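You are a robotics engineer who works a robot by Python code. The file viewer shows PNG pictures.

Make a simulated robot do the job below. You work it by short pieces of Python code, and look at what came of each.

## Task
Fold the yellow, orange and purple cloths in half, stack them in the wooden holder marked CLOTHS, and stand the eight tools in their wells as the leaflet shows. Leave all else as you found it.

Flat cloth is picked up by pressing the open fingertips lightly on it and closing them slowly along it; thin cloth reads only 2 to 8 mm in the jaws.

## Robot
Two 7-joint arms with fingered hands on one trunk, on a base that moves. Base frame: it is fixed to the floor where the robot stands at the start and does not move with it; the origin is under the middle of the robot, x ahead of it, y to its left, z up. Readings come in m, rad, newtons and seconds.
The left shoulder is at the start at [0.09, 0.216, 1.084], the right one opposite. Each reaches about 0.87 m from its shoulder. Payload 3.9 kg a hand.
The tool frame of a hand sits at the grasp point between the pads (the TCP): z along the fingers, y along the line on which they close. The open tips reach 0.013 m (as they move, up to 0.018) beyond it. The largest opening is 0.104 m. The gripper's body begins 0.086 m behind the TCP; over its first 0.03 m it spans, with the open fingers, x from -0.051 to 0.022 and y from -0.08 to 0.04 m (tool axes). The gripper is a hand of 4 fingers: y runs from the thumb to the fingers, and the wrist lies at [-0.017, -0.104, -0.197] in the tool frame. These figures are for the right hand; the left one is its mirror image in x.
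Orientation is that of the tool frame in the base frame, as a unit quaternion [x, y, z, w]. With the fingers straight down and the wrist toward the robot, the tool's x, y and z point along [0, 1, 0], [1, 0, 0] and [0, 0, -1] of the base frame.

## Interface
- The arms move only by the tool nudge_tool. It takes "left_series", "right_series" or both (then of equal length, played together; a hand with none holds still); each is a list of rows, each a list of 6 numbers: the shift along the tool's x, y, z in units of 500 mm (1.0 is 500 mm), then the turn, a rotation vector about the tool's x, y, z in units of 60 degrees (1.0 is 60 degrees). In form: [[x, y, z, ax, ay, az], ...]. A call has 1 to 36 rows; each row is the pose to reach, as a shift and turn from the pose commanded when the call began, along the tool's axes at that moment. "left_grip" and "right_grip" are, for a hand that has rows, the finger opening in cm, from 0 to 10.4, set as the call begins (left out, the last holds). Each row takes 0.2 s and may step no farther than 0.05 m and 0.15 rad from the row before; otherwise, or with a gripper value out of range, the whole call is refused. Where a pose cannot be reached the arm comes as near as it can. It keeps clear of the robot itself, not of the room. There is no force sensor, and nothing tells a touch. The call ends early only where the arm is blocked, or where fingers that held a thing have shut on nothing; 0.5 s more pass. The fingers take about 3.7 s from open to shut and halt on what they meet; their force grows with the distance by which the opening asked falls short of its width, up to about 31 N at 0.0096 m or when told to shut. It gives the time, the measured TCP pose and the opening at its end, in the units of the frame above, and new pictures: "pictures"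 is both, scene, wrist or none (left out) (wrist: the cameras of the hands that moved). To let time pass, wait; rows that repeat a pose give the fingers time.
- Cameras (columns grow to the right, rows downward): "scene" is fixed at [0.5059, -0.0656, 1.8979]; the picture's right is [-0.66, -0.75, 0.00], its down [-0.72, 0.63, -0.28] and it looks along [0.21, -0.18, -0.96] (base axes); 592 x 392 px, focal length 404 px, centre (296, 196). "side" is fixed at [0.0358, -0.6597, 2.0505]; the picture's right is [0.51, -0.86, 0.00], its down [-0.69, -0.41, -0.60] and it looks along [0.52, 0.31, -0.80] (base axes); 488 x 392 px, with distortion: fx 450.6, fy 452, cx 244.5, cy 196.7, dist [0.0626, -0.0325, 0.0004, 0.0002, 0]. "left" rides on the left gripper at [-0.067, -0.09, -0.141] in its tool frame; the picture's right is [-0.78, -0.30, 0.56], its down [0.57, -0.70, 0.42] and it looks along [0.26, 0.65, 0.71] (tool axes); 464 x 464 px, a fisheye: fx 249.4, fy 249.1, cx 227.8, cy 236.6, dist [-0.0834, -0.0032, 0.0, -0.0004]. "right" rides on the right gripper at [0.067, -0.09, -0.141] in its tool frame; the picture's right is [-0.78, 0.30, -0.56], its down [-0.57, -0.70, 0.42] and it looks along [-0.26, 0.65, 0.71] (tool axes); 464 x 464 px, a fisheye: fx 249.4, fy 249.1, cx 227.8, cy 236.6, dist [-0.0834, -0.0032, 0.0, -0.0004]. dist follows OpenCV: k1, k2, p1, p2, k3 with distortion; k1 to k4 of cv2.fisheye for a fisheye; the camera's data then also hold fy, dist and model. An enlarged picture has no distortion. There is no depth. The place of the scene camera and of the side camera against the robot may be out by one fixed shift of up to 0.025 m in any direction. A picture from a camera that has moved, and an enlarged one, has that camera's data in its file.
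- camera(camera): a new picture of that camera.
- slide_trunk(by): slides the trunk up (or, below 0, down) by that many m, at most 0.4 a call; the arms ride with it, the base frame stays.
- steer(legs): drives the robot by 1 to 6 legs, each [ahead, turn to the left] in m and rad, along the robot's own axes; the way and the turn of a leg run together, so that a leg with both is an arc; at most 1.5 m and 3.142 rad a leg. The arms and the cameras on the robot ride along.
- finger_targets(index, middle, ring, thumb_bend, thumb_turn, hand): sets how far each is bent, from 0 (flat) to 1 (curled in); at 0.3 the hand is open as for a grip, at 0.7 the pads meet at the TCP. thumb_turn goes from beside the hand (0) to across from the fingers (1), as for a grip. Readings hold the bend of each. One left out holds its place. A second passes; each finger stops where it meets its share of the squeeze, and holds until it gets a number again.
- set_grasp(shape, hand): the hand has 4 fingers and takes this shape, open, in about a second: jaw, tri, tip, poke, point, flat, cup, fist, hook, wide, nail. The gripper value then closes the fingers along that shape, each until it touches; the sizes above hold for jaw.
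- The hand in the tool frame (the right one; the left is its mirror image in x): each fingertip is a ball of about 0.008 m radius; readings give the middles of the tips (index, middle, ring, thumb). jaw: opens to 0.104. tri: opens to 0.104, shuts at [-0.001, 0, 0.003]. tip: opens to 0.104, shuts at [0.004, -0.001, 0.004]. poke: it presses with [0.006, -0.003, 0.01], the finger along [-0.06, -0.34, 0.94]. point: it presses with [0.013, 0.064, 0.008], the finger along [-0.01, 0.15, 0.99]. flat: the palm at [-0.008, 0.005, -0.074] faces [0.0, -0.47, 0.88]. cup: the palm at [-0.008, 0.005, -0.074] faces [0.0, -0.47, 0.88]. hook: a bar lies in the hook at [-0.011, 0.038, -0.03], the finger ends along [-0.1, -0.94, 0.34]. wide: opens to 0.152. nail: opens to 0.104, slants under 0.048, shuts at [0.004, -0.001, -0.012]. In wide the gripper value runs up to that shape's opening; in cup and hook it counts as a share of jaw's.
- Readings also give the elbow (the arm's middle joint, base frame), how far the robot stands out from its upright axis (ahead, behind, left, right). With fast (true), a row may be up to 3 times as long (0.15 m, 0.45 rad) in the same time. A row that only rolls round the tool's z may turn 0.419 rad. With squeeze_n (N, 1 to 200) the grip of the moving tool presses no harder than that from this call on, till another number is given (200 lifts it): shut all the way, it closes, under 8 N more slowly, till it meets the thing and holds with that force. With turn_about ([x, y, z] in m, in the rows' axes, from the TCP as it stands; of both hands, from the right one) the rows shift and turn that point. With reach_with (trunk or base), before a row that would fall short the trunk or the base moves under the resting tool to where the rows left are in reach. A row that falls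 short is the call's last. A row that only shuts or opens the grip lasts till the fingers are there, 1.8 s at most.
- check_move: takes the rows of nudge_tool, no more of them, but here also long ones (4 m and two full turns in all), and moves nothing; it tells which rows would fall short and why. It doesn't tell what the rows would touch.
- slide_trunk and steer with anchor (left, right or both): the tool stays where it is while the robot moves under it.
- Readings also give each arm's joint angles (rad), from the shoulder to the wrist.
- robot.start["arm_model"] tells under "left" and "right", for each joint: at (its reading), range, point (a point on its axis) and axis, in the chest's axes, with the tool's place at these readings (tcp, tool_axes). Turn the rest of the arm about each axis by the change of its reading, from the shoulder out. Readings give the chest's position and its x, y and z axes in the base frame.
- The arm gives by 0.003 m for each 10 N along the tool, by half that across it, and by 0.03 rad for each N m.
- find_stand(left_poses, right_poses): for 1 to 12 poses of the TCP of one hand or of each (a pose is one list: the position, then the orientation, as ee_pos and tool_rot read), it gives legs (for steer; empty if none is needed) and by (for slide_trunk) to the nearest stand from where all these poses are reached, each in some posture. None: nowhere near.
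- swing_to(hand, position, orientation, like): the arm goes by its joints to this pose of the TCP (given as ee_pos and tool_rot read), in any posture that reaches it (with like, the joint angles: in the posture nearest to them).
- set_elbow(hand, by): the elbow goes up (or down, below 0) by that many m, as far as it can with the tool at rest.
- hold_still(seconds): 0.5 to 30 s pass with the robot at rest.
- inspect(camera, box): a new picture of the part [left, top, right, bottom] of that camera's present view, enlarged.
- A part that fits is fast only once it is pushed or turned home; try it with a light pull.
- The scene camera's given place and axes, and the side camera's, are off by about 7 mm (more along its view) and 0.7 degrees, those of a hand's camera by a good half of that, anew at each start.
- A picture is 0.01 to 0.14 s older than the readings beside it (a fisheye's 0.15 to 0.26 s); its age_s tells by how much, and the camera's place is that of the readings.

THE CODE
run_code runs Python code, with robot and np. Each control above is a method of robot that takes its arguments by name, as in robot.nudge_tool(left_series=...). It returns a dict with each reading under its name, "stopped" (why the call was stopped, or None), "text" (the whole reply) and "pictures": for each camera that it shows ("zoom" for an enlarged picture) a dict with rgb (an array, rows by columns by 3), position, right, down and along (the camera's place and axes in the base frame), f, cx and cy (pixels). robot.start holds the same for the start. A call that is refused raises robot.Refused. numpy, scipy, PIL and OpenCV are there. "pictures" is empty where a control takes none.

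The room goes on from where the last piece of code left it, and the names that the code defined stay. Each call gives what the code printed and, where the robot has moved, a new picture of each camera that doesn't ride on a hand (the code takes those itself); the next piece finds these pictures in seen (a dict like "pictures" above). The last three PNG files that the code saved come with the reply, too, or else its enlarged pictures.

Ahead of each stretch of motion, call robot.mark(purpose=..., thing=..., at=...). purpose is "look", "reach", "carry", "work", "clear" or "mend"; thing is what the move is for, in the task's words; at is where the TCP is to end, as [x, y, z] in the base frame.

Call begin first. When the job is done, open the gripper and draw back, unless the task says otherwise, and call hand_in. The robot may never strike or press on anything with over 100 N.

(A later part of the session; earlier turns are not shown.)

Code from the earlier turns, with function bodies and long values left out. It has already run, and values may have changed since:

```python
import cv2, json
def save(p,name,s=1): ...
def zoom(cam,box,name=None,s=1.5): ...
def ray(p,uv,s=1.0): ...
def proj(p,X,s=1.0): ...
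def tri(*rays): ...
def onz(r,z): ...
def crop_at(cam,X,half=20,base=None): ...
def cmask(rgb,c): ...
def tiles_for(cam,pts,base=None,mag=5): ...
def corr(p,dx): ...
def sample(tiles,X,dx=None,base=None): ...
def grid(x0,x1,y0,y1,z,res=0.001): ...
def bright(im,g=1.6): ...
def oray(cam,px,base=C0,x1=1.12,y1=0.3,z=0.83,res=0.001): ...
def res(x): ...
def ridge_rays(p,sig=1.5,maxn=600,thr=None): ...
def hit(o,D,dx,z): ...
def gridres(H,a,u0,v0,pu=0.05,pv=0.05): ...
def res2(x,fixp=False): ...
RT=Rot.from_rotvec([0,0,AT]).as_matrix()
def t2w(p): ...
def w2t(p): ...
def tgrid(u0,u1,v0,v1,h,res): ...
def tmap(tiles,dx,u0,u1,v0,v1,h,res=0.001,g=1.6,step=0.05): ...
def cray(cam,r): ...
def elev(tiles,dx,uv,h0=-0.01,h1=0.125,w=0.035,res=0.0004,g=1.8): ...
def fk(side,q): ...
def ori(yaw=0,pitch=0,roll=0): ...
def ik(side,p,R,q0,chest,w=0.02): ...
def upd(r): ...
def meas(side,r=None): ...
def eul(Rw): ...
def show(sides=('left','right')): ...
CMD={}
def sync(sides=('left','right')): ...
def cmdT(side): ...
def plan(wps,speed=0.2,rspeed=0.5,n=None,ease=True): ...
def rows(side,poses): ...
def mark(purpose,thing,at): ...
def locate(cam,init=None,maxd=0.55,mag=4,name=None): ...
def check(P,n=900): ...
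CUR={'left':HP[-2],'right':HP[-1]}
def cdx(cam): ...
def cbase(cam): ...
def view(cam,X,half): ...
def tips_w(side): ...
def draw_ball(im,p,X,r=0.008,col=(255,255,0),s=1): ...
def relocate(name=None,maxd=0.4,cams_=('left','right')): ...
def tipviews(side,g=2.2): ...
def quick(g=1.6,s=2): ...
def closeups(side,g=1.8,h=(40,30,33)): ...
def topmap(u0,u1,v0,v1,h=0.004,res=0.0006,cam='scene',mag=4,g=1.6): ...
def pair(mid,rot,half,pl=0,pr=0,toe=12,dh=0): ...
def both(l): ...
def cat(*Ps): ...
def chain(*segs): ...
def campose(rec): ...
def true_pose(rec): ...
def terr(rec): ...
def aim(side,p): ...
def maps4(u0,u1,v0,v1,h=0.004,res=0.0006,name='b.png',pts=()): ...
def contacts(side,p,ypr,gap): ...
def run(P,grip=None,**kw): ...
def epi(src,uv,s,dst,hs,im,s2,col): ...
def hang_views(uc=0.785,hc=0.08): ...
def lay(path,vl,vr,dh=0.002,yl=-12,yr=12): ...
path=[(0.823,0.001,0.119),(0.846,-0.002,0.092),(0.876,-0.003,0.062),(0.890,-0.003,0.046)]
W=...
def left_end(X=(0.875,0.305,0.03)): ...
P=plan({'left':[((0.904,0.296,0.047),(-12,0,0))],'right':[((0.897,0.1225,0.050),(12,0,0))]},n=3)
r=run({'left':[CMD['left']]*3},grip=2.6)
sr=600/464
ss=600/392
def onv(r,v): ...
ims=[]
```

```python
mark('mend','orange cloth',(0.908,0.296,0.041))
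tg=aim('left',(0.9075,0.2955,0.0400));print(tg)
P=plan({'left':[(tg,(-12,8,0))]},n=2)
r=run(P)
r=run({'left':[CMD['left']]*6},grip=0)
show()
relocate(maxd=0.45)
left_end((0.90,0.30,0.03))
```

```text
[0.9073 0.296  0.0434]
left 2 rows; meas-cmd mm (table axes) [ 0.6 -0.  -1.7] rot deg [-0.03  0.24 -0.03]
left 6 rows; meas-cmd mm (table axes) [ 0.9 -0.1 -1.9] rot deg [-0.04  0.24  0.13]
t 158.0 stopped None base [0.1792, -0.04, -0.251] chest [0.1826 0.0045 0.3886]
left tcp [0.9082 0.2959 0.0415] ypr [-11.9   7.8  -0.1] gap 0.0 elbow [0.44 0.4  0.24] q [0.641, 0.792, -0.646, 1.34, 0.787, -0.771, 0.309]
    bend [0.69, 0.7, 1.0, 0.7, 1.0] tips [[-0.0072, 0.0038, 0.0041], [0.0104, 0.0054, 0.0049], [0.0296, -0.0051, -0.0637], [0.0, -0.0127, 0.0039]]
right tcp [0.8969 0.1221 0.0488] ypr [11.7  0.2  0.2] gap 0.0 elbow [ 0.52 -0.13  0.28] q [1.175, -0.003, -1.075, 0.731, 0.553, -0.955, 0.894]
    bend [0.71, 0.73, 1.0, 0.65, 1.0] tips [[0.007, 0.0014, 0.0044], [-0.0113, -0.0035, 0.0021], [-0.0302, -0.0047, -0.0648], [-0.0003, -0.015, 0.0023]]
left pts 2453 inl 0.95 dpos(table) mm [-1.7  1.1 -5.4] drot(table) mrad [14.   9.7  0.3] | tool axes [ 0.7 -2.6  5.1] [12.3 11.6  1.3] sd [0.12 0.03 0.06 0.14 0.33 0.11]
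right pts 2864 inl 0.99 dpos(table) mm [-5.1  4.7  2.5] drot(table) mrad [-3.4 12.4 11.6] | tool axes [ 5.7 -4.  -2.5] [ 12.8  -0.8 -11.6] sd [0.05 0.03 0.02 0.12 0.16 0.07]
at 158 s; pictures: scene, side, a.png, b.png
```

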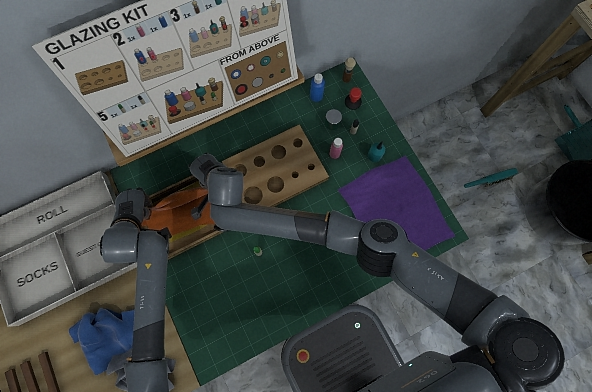

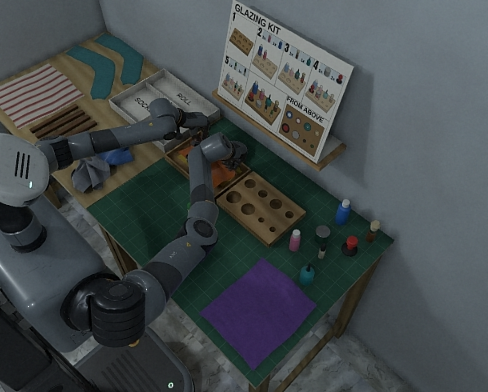

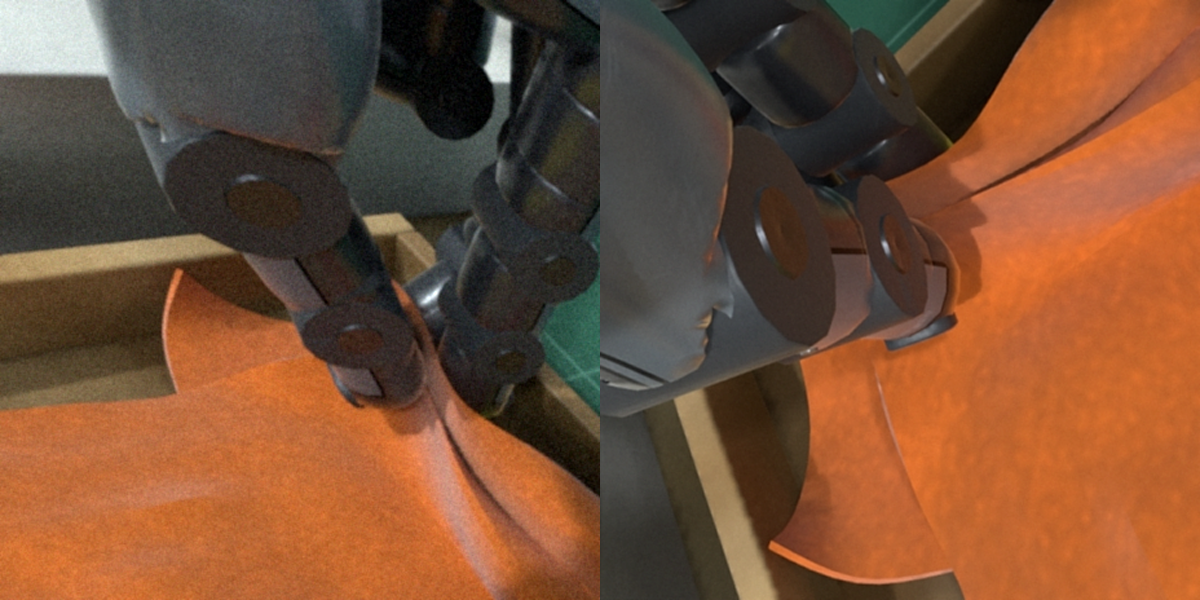

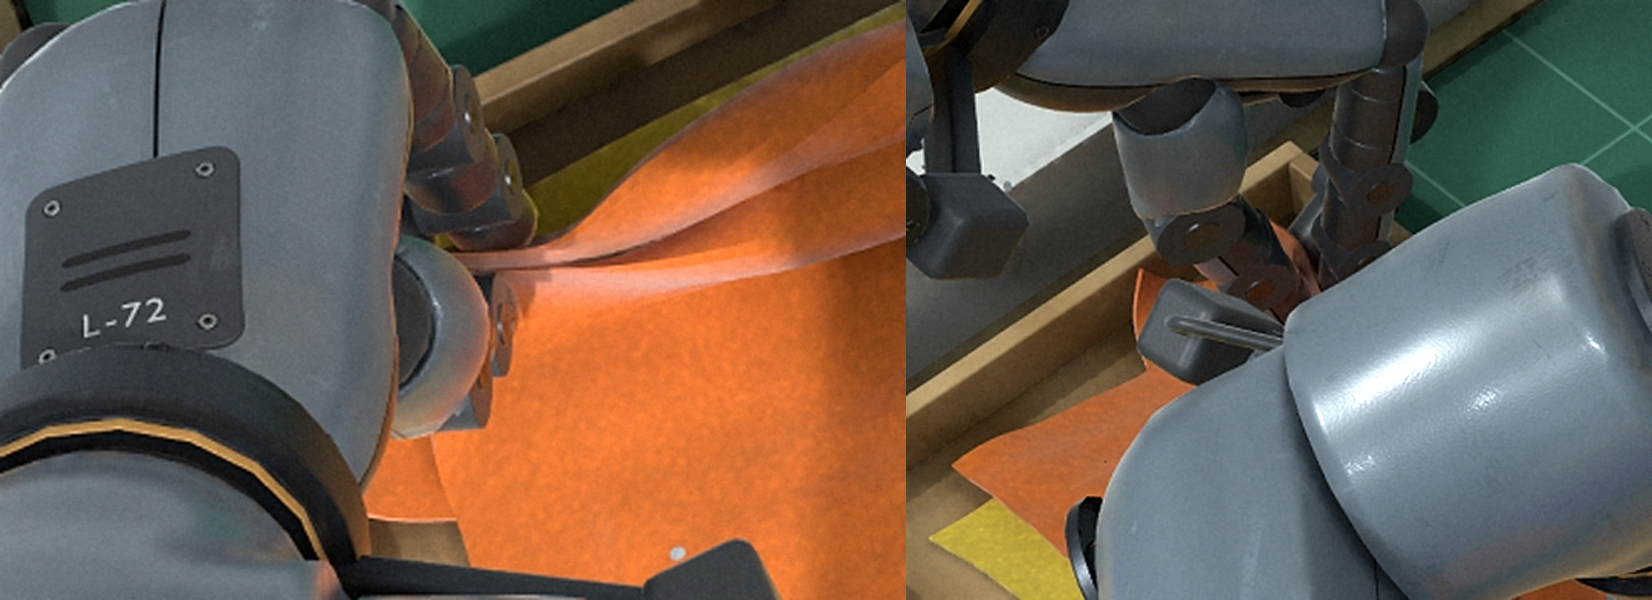

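```python
mark('mend','orange cloth',(0.812,0.298,0.16))
W={'left':[((0.865,0.297,0.085),(-12,3,0)),((0.825,0.298,0.128),(-12,0,0)),((0.808,0.298,0.158),(-12,0,0))],
   'right':[((0.862,0.123,0.095),(12,0,0)),((0.825,0.124,0.140),(12,0,0)),((0.808,0.124,0.170),(12,0,0))]}
P=plan(W,speed=0.09)
r=check(P,200)
if 'every row is in reach' in r['text']: r=run(P)
show()
relocate(maxd=0.45)
hang_views(0.80,0.06)
maps4(0.74,0.96,0.05,0.37,h=0.03,res=0.0005,name='c.png')
```

```text
check(11 rows): every row is in reach
left 11 rows; meas-cmd mm (table axes) [ 1.2  0.3 -1.7] rot deg [ 0.09 -0.24 -0.3 ]
right 11 rows; meas-cmd mm (table axes) [ 0.3 -0.5 -1.6] rot deg [ 0.13 -0.22 -0.15]
t 160.7 stopped None base [0.1792, -0.04, -0.251] chest [0.1828 0.0045 0.3888]
left tcp [0.8092 0.2983 0.1563] ypr [-12.3   0.2   0.1] gap 0.0 elbow [0.39 0.47 0.29] q [0.518, 1.087, -0.461, 1.874, 0.944, -1.161, 0.457]
    bend [0.69, 0.7, 1.0, 0.7, 1.0] tips [[-0.0072, 0.0038, 0.0041], [0.0104, 0.0054, 0.0049], [0.0301, -0.0045, -0.064], [0.0, -0.0127, 0.0039]]
right tcp [0.8083 0.1235 0.1684] ypr [11.9  0.2  0.1] gap 0.0 elbow [ 0.53 -0.2   0.27] q [1.093, 0.225, -0.967, 1.463, 0.492, -1.45, 1.028]
    bend [0.71, 0.73, 1.0, 0.65, 1.0] tips [[0.007, 0.0014, 0.0044], [-0.0113, -0.0035, 0.0021], [-0.0302, -0.0047, -0.0648], [-0.0003, -0.015, 0.0023]]
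left pts 3787 inl 0.97 dpos(table) mm [-0.3  1.7 -4.7] drot(table) mrad [ 9.7 11.2  1. ] | tool axes [ 1.6 -0.6  4.7] [13.   7.1 -1. ] sd [0.04 0.05 0.03 0.14 0.12 0.06]
right pts 3537 inl 0.99 dpos(table) mm [-4.   3.8  3.3] drot(table) mrad [-1.4 12.8 10.7] | tool axes [ 4.5 -3.1 -3.3] [ 12.8   1.3 -10.7] sd [0.05 0.06 0.03 0.18 0.12 0.06]
at 161 s; pictures: scene, side, b.png, c.png
```

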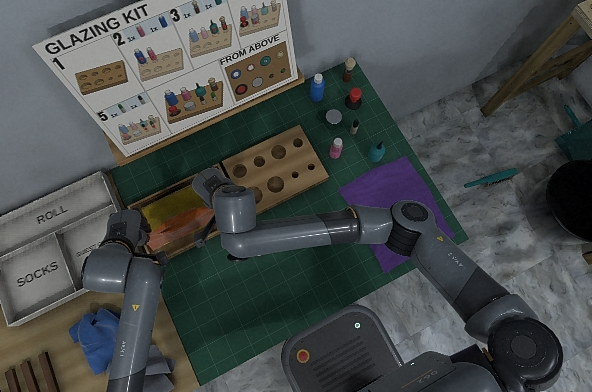

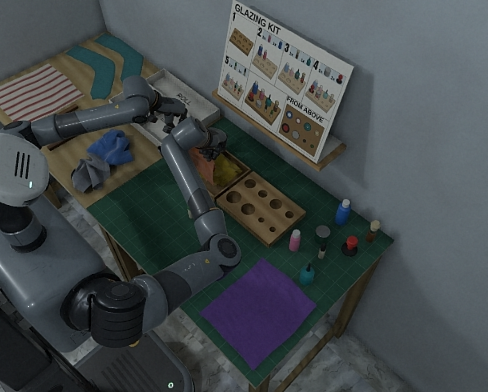

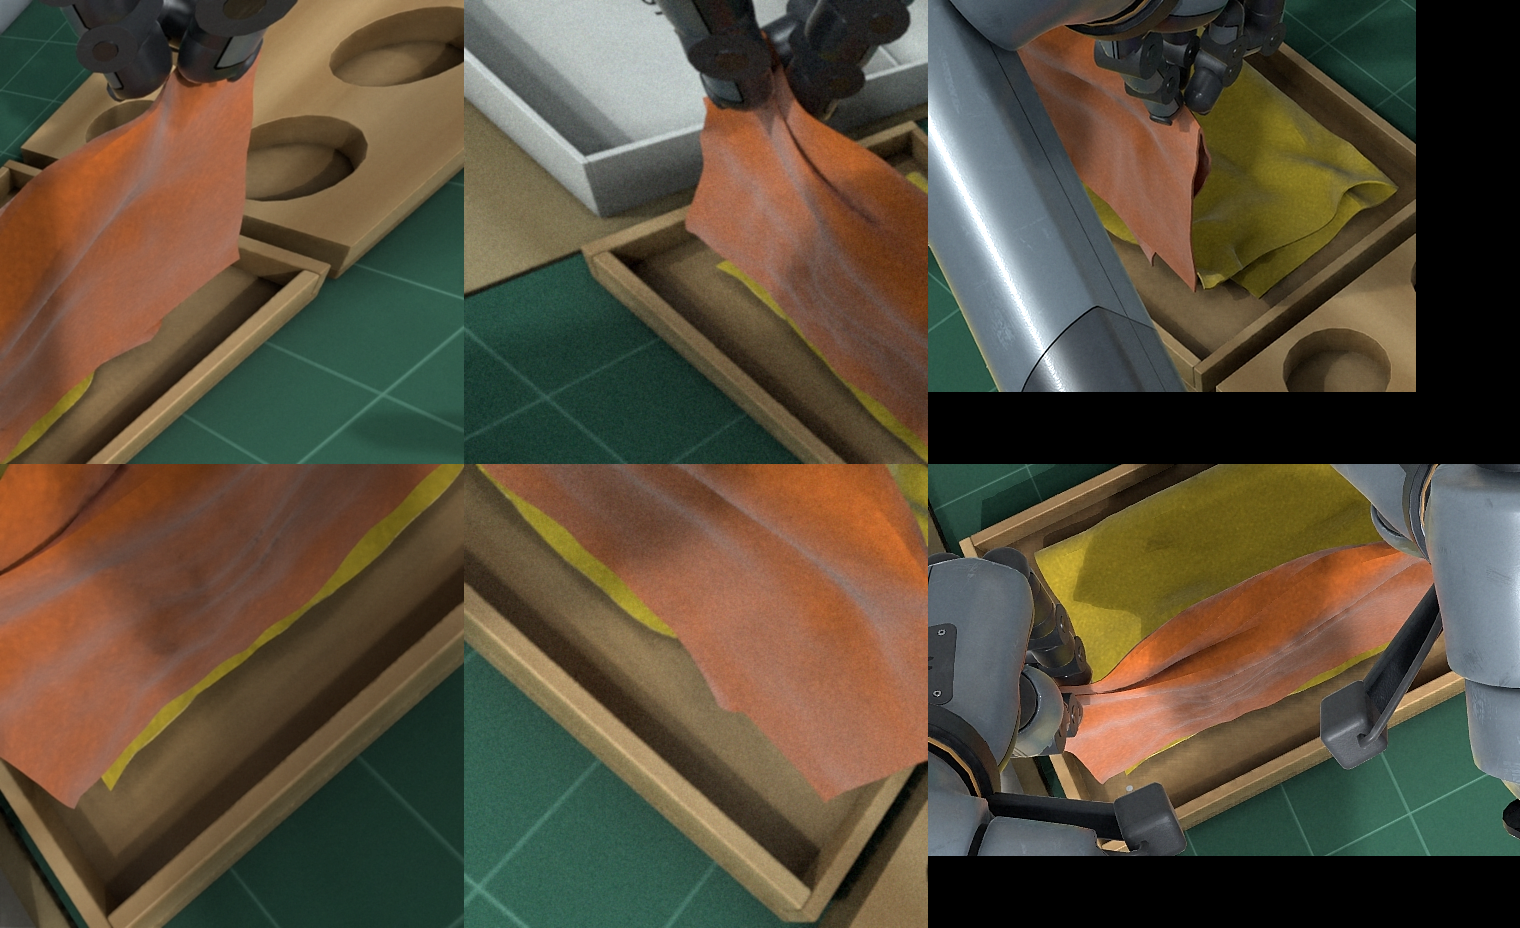

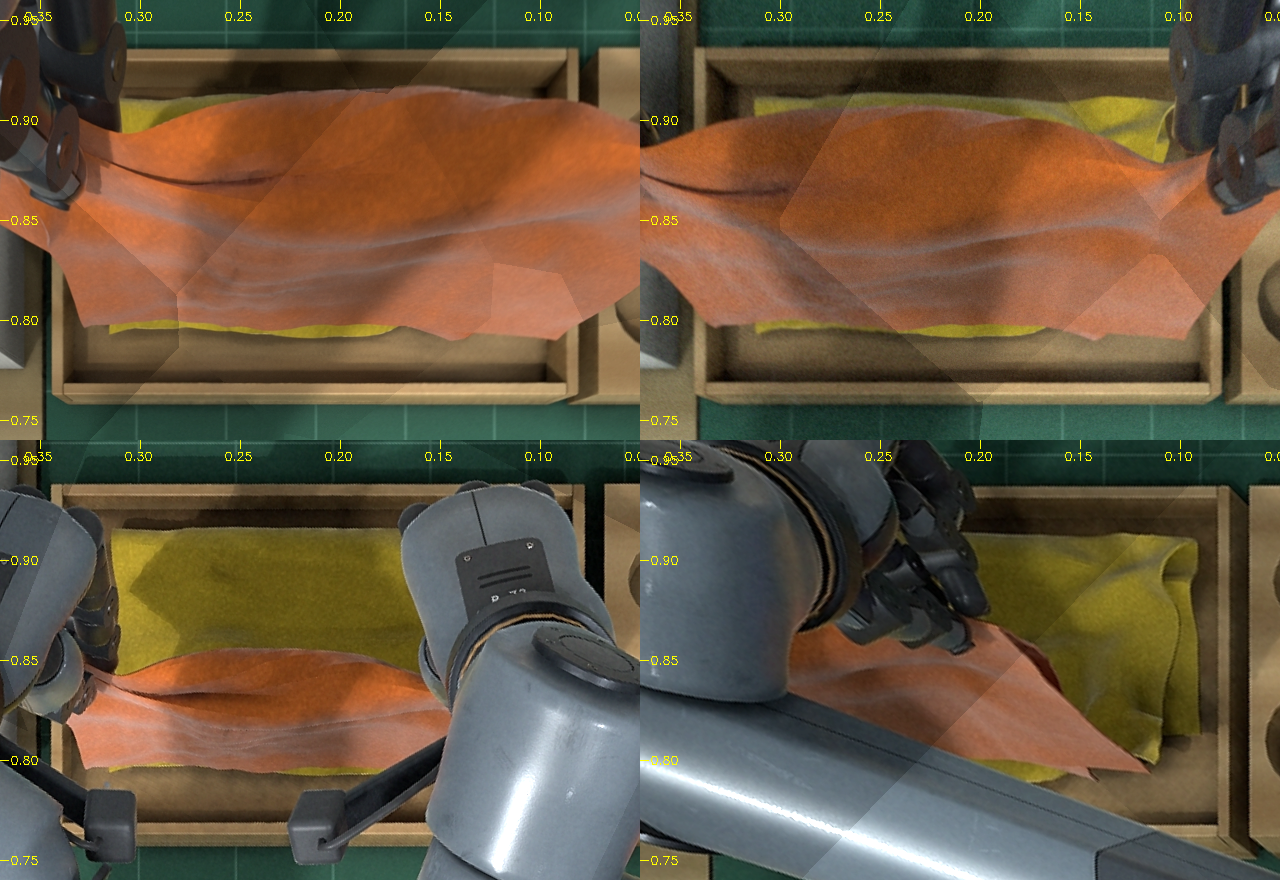

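```python
for nm,rs in {'A':[(Q_left,(237,261)),(Q_side,(1195-928,292)),(Q2_right,(826-464,803-464))],'B':[(Q_left,(153,339)),(Q_side,(1153-928,267)),(Q2_right,(722-464,709-464))],'C':[(Q_right,(686-464,231)),(Q2_left,(74,808-464)),(Q2_scene,(1101-928,784-464))]}.items():
    X,e=tri(*[ray(q,uv) for q,uv in rs]);print(nm,np.round(w2t(X),4),np.round(e,4))
for s in ('left','right'): print(s,np.round(w2t(true_pose(CUR[s])[0]),4))
left_end((0.815,0.315,0.11))
q=view('scene',t2w([0.85,0.22,0.03]),42);save(bright(q['rgb'],1.9),'c.png',2)
```

```text
A [0.7847 0.1032 0.0472] [0.0009 0.0005 0.0009]
B [0.7909 0.1421 0.0266] [0.0006 0.0003 0.0004]
C [0.7912 0.3239 0.0447] [0.0003 0.0002 0.0002]
left [0.8095 0.2974 0.1547]
right [0.8081 0.1227 0.1649]
at 161 s; pictures: a.png, b.png, c.png
```

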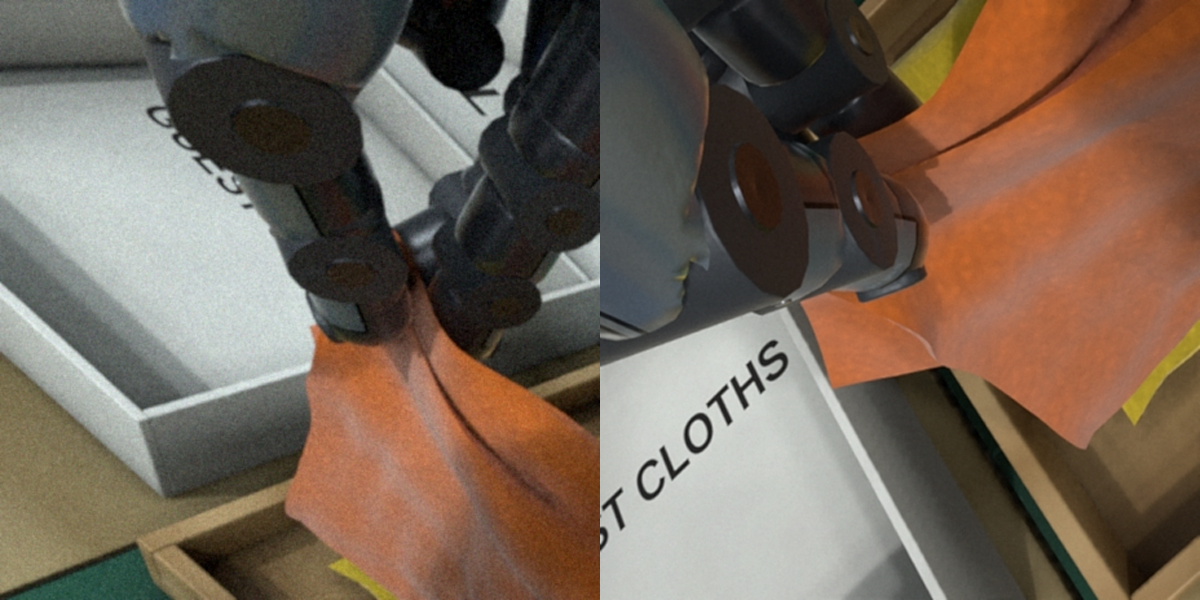

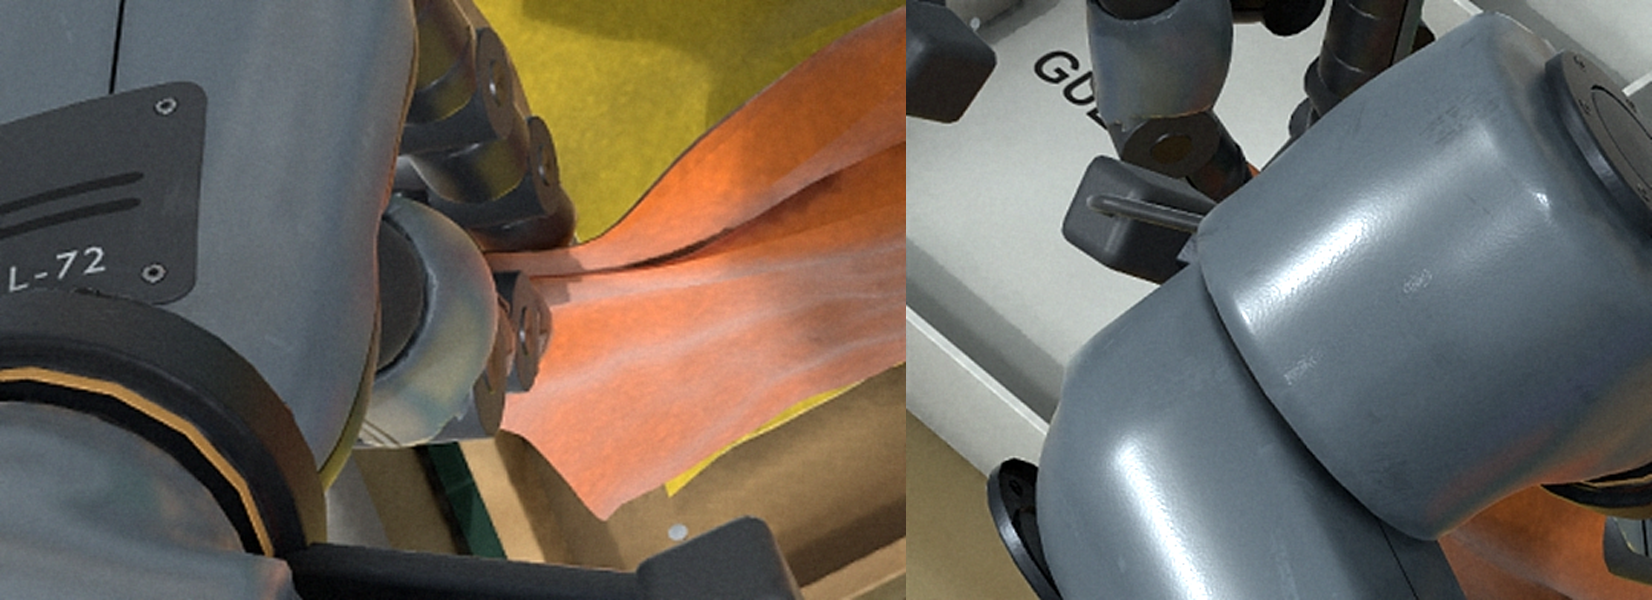

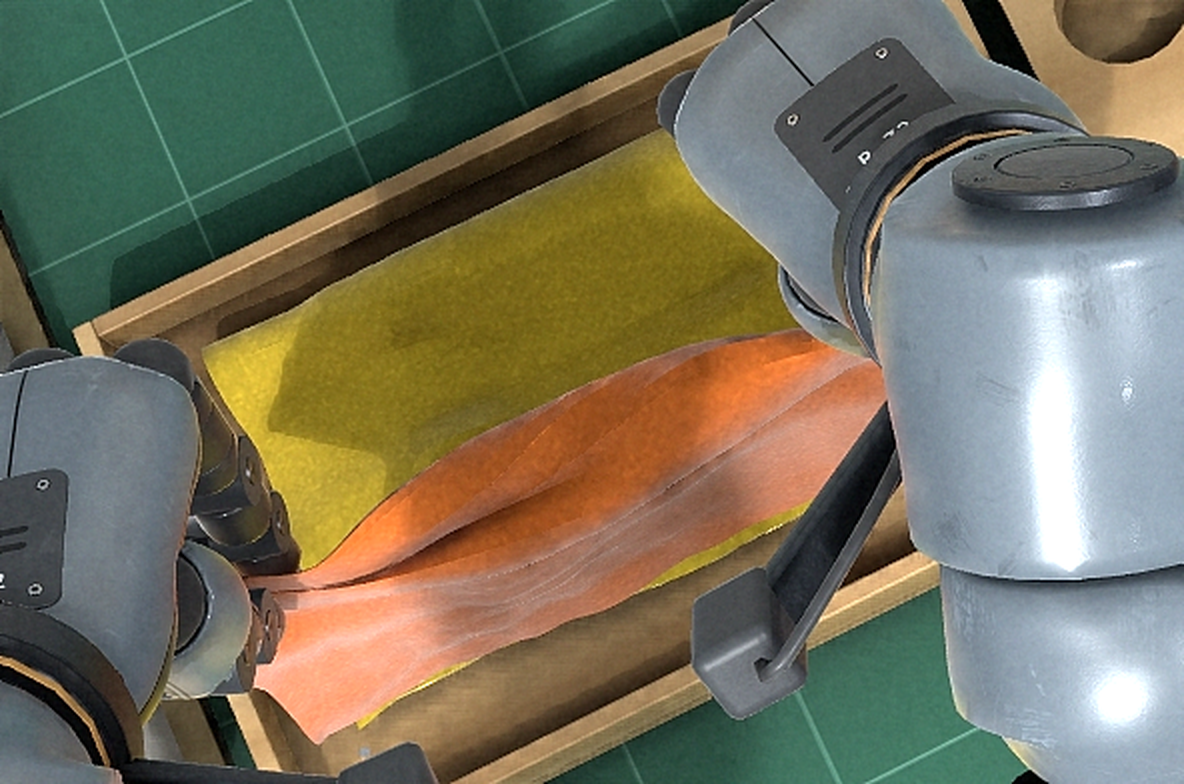

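```python
mark('mend','orange cloth',(0.775,0.325,0.05))
path=[(0.792,0.010,0.160),(0.762,0.022,0.156),(0.730,0.027,0.146),(0.713,0.027,0.133),(0.716,0.027,0.117),(0.732,0.027,0.094),(0.757,0.027,0.070),(0.775,0.027,0.056)]
W={'left':[((u,0.298+dv,h-0.009),(-12,0,0)) for u,dv,h in path],'right':[((u,0.124+dv,h),(12,0,0)) for u,dv,h in path]}
P=plan(W,speed=0.075)
r=check(P,300)
if 'every row is in reach' in r['text']: r=run(P)
show()
relocate(maxd=0.45)
maps4(0.62,0.86,0.05,0.40,h=0.003,res=0.00055,name='c.png')
quick()
```

```text
check(18 rows): every row is in reach
left 18 rows; meas-cmd mm (table axes) [ 0.4 -0.4 -1.4] rot deg [-0.08  0.08  0.11]
right 18 rows; meas-cmd mm (table axes) [-0.6 -0.3 -1.4] rot deg [ 0.1  -0.06 -0.15]
t 165.2 stopped None base [0.1792, -0.04, -0.251] chest [0.1824 0.0045 0.3884]
left tcp [0.7754 0.3246 0.0456] ypr [-11.9  -0.1  -0.1] gap 0.0 elbow [0.34 0.47 0.25] q [0.283, 1.066, -0.49, 1.85, 0.81, -0.935, 0.436]
    bend [0.69, 0.7, 1.0, 0.7, 1.0] tips [[-0.0072, 0.0038, 0.0041], [0.0104, 0.0054, 0.0049], [0.0301, -0.0045, -0.064], [0.0, -0.0127, 0.0039]]
right tcp [0.7744 0.1507 0.0546] ypr [11.9  0.1  0.1] gap 0.0 elbow [ 0.52 -0.2   0.24] q [1.002, 0.185, -1.199, 1.386, 0.389, -1.276, 1.211]
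    bend [0.71, 0.73, 1.0, 0.65, 1.0] tips [[0.007, 0.0014, 0.0044], [-0.0113, -0.0035, 0.0021], [-0.0302, -0.0047, -0.0648], [-0.0003, -0.015, 0.0023]]
left pts 4720 inl 0.97 dpos(table) mm [-1.5  1.6 -4.6] drot(table) mrad [11.  12.1  0.2] | tool axes [ 1.3 -1.8  4.6] [14.1  8.2 -0.2] sd [0.02 0.02 0.02 0.08 0.06 0.05]
right pts 4061 inl 0.99 dpos(table) mm [-5.1  4.1  4.2] drot(table) mrad [-0.9 13.3 10.9] | tool axes [ 5.  -4.1 -4.2] [ 13.2   1.9 -10.9] sd [0.02 0.03 0.03 0.12 0.08 0.05]
at 165 s; pictures: scene, side, c.png, a.png
```

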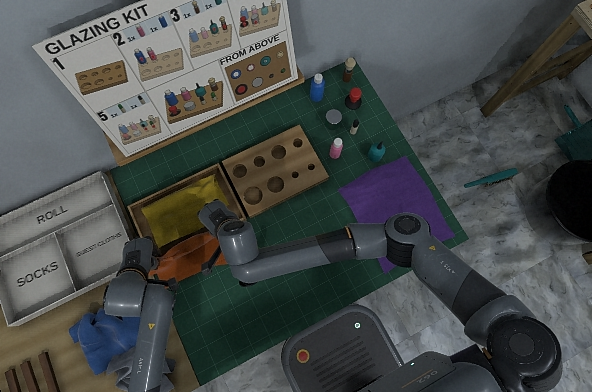

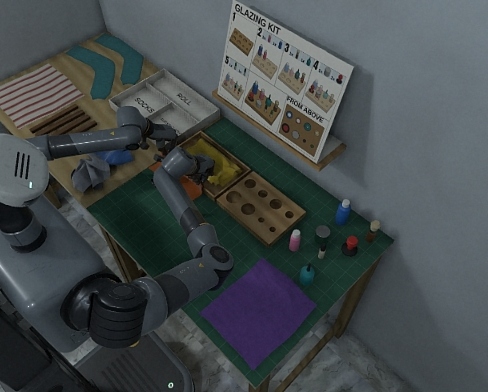

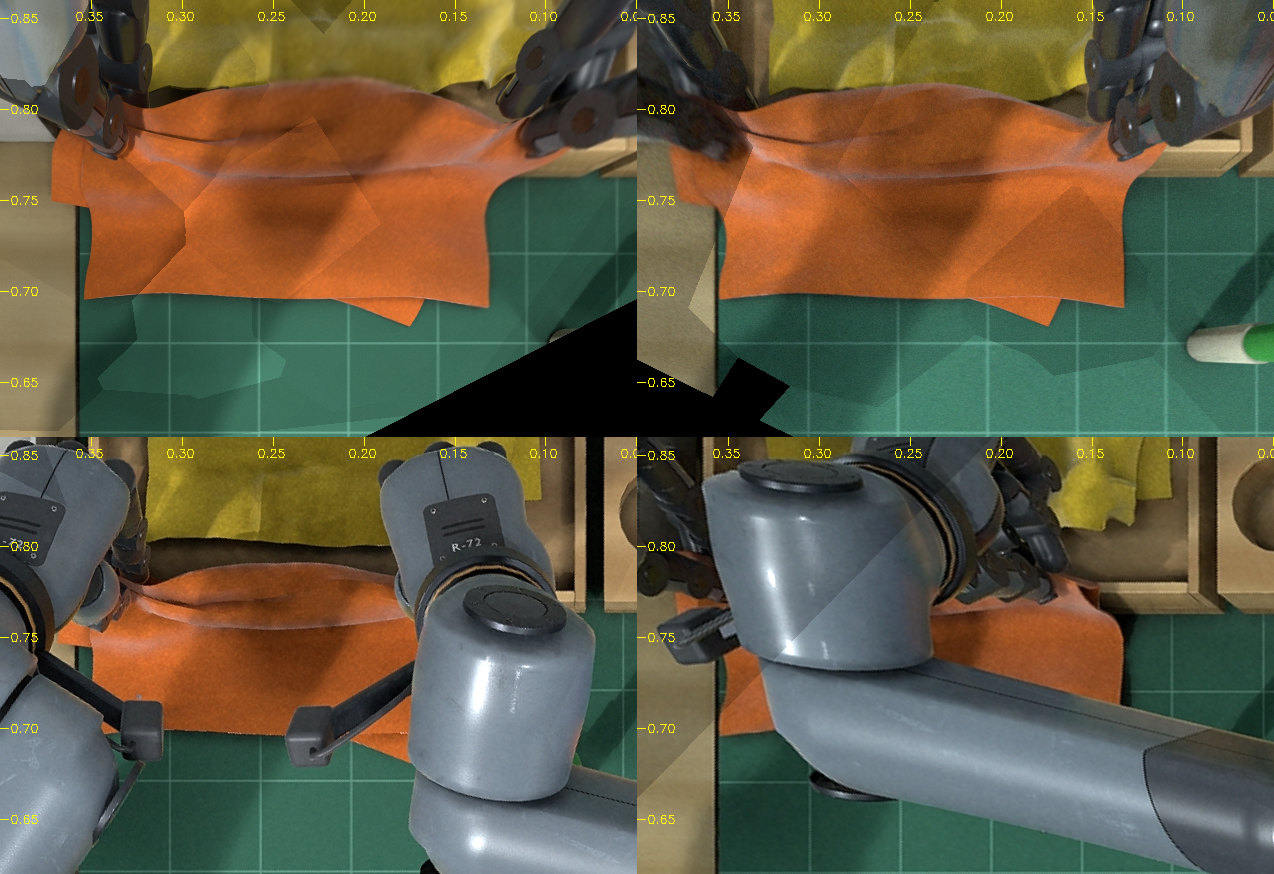

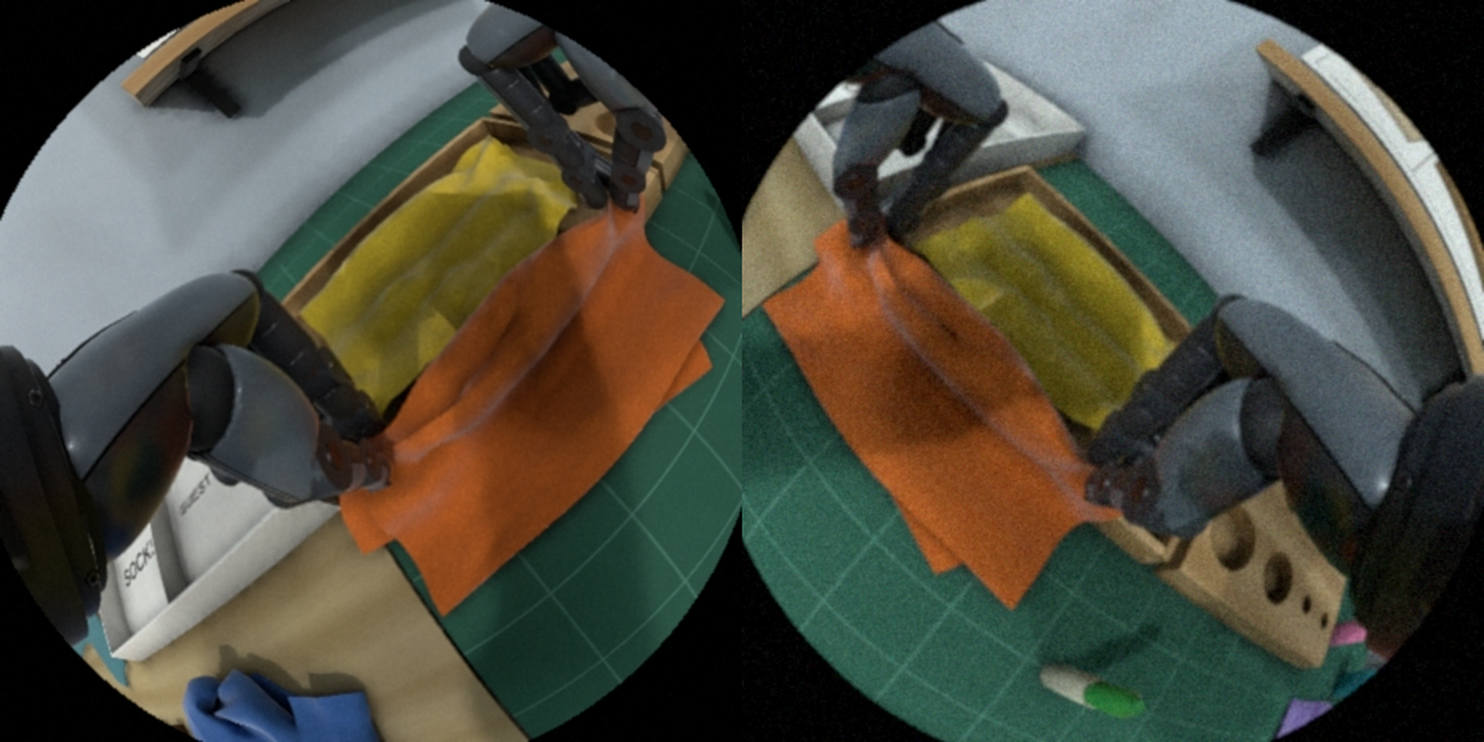

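```python
mark('mend','orange cloth',(0.778,0.325,0.047))
r=run({'left':[CMD['left']]*3},grip=2.6)
show()
relocate(maxd=0.45)
left_end((0.77,0.33,0.03))
maps4(0.67,0.85,0.22,0.40,h=0.025,res=0.0004,name='c.png')
```

```text
left 3 rows; meas-cmd mm (table axes) [ 0.5 -0.3 -1.6] rot deg [-0.08  0.08  0.11]
t 166.7 stopped None base [0.1792, -0.04, -0.251] chest [0.1826 0.0045 0.3884]
left tcp [0.7755 0.3247 0.0454] ypr [-11.9  -0.1  -0.1] gap 0.0276 elbow [0.34 0.47 0.25] q [0.281, 1.066, -0.49, 1.85, 0.81, -0.935, 0.436]
    bend [0.6, 0.6, 0.95, 0.6, 1.0] tips [[-0.0095, 0.0212, 0.0042], [0.011, 0.0207, 0.0044], [0.0303, -0.0067, -0.0536], [0.0004, -0.0218, 0.0029]]
right tcp [0.7745 0.1504 0.0546] ypr [11.9  0.1  0.1] gap 0.0 elbow [ 0.52 -0.2   0.24] q [1.002, 0.185, -1.199, 1.388, 0.387, -1.276, 1.211]
    bend [0.71, 0.73, 1.0, 0.65, 1.0] tips [[0.007, 0.0014, 0.0044], [-0.0113, -0.0035, 0.0021], [-0.0302, -0.0047, -0.0648], [-0.0003, -0.015, 0.0023]]
left pts 4731 inl 0.96 dpos(table) mm [-1.4  1.5 -4.6] drot(table) mrad [11.4 11.8  0.4] | tool axes [ 1.2 -1.6  4.6] [13.9  8.7 -0.4] sd [0.02 0.02 0.03 0.09 0.06 0.05]
right pts 4058 inl 0.99 dpos(table) mm [-5.   4.   4.1] drot(table) mrad [-0.7 12.1 11.2] | tool axes [ 5.  -4.  -4.1] [ 12.    1.8 -11.2] sd [0.02 0.03 0.03 0.11 0.08 0.05]
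at 167 s; pictures: scene, side, a.png, b.png, c.png
```

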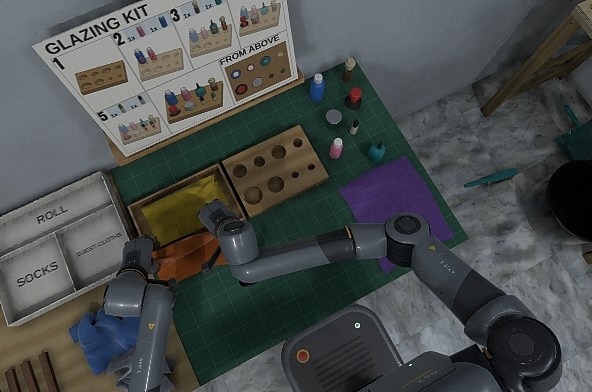

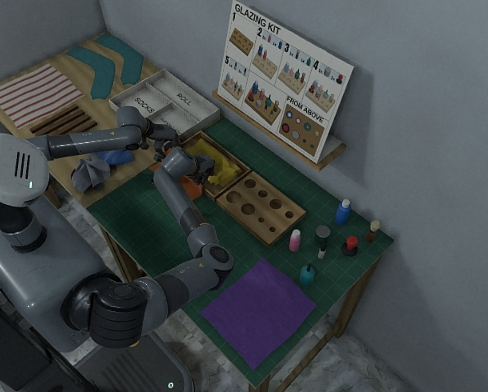

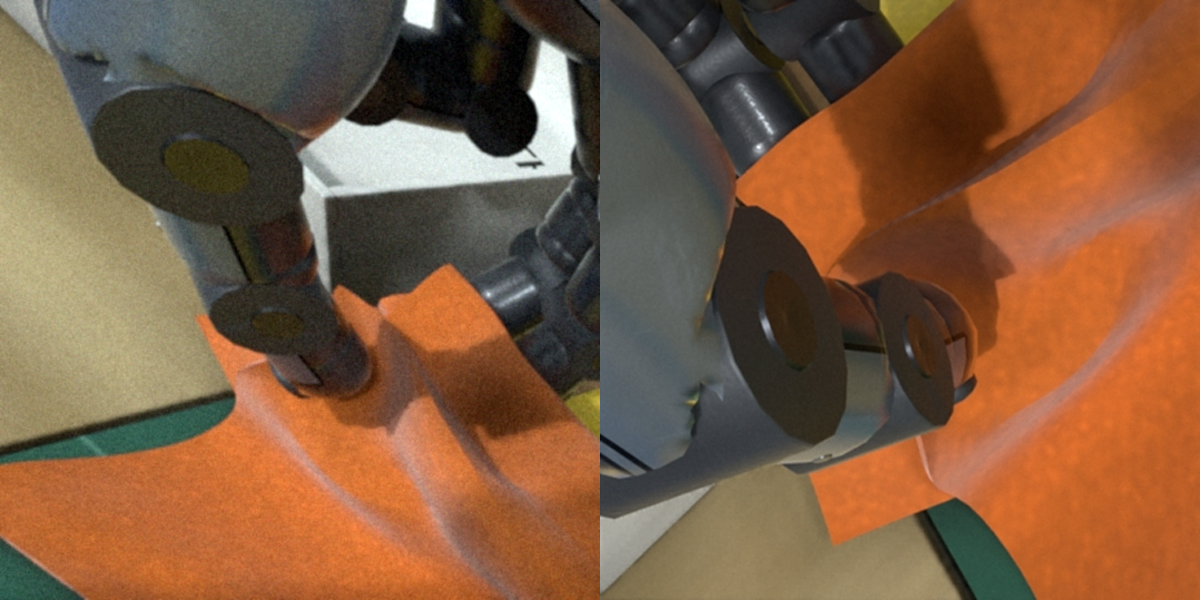

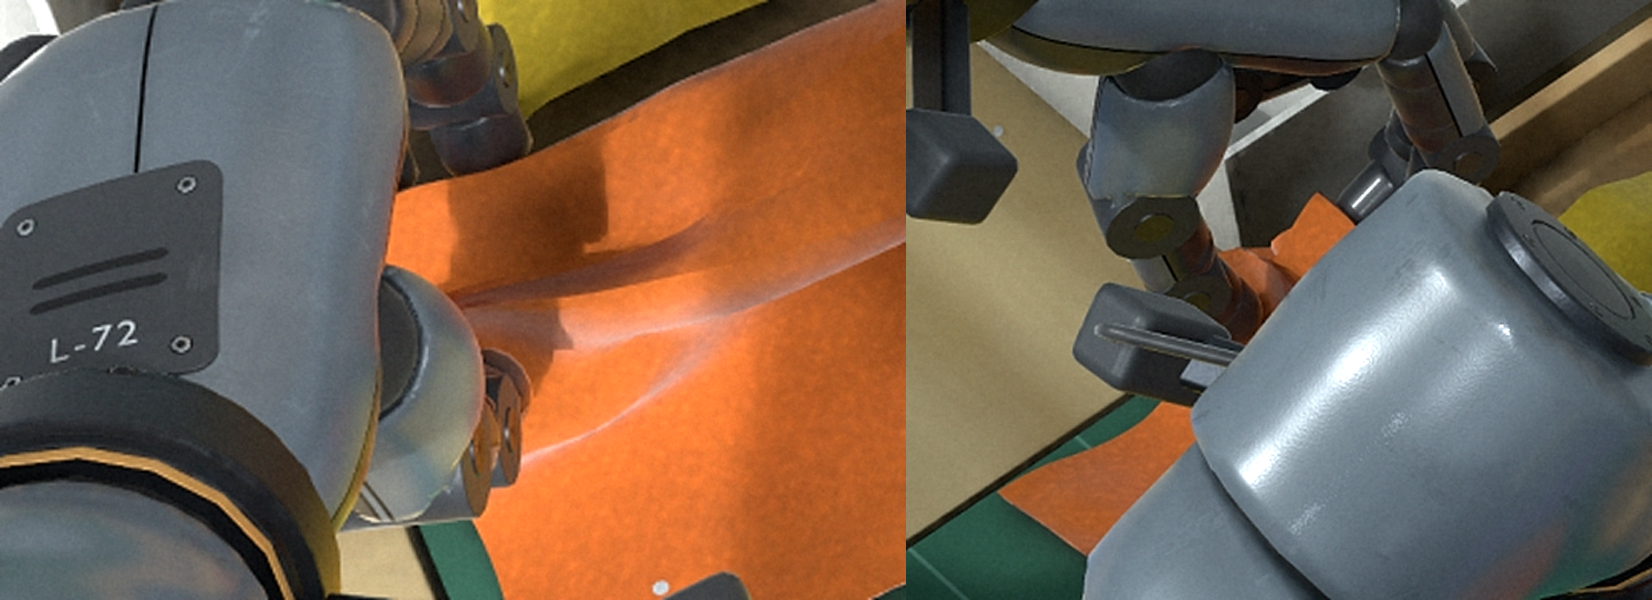

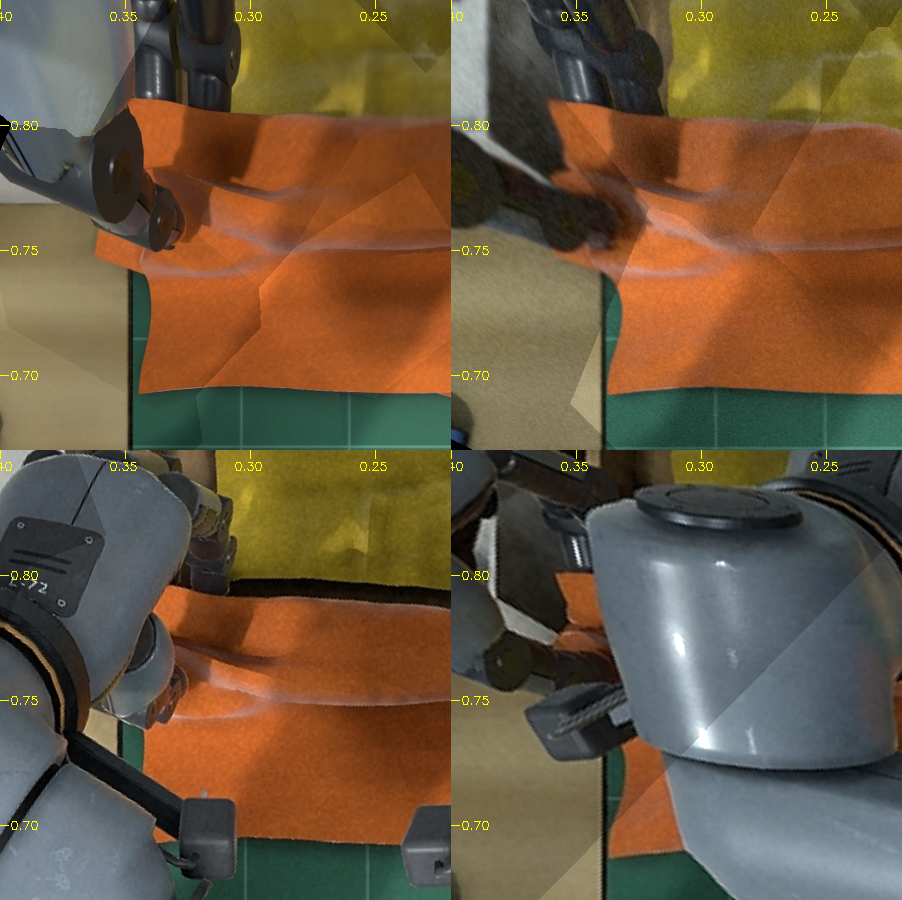

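```python
for nm,a,b in (('apex2',(448,265),(1315-906,192)),('trough',(380,302),(1272-906,245)),('C',None,(1000-906,487))):
    if a is None: continue
    X,e=tri(ray(E_right,a,sr),ray(E_side,b,ss));print(nm,np.round(w2t(X),4),np.round(e,4))
X,e=tri(ray(E_right,(198,316),sr),ray(E_left,(833-600,544),sr));print('F',np.round(w2t(X),4),np.round(e,4))
X,e=tri(ray(E_right,(238,372),sr),ray(E_left,(930-600,478),sr));print('shoulder',np.round(w2t(X),4),np.round(e,4))
for v_ in (0.343,0.35):
  print(v_,[ (a,np.round(onv(ray(E_right,a,sr),v_)[[0,2]],4).tolist()) for a in ((100,455),(200,435),(234,405),(238,372),(268,360),(338,287),(380,302),(412,292),(448,265))])
print('TCP true',np.round(w2t(true_pose(CUR['left'])[0]),4))
# cross-sections by plane sweep between the left and right hand cameras
ims=[]
for h in (0.030,0.036,0.042,0.048):
    ims.append(np.vstack([tmap(CUR[c]['tiles'],CUR[c]['dx'],0.73,0.815,0.26,0.37,h,0.00028) for c in('left','right')]+[topmap(0.73,0.815,0.26,0.37,h,0.00028,cam='scene')[0]]))
save(np.hstack(ims),'a.png')
```

```text
apex2 [0.7878 0.3376 0.0504] [0.0002 0.0002]
trough [0.7766 0.3433 0.0364] [0.0003 0.0003]
F [0.7527 0.3675 0.0151] [0.0002 0.0002]
shoulder [0.7456 0.3445 0.0239] [0.0001 0.0001]
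0.343 [((100, 455), [0.7178, 0.0123]), ((200, 435), [0.7353, 0.0102]), ((234, 405), [0.7429, 0.0165]), ((238, 372), [0.7449, 0.0258]), ((268, 360), [0.751, 0.0273]), ((338, 287), [0.7668, 0.0435]), ((380, 302), [0.7761, 0.0371]), ((412, 292), [0.7839, 0.0382]), ((448, 265), [0.7929, 0.0442])]
0.35 [((100, 455), [0.7204, 0.003]), ((200, 435), [0.7387, 0.0008]), ((234, 405), [0.7467, 0.0075]), ((238, 372), [0.7488, 0.0173]), ((268, 360), [0.7552, 0.0188]), ((338, 287), [0.7718, 0.0358]), ((380, 302), [0.7816, 0.0291]), ((412, 292), [0.7897, 0.0303]), ((448, 265), [0.7992, 0.0366])]
TCP true [0.7746 0.324  0.044 ]
at 167 s; pictures: a.png
```

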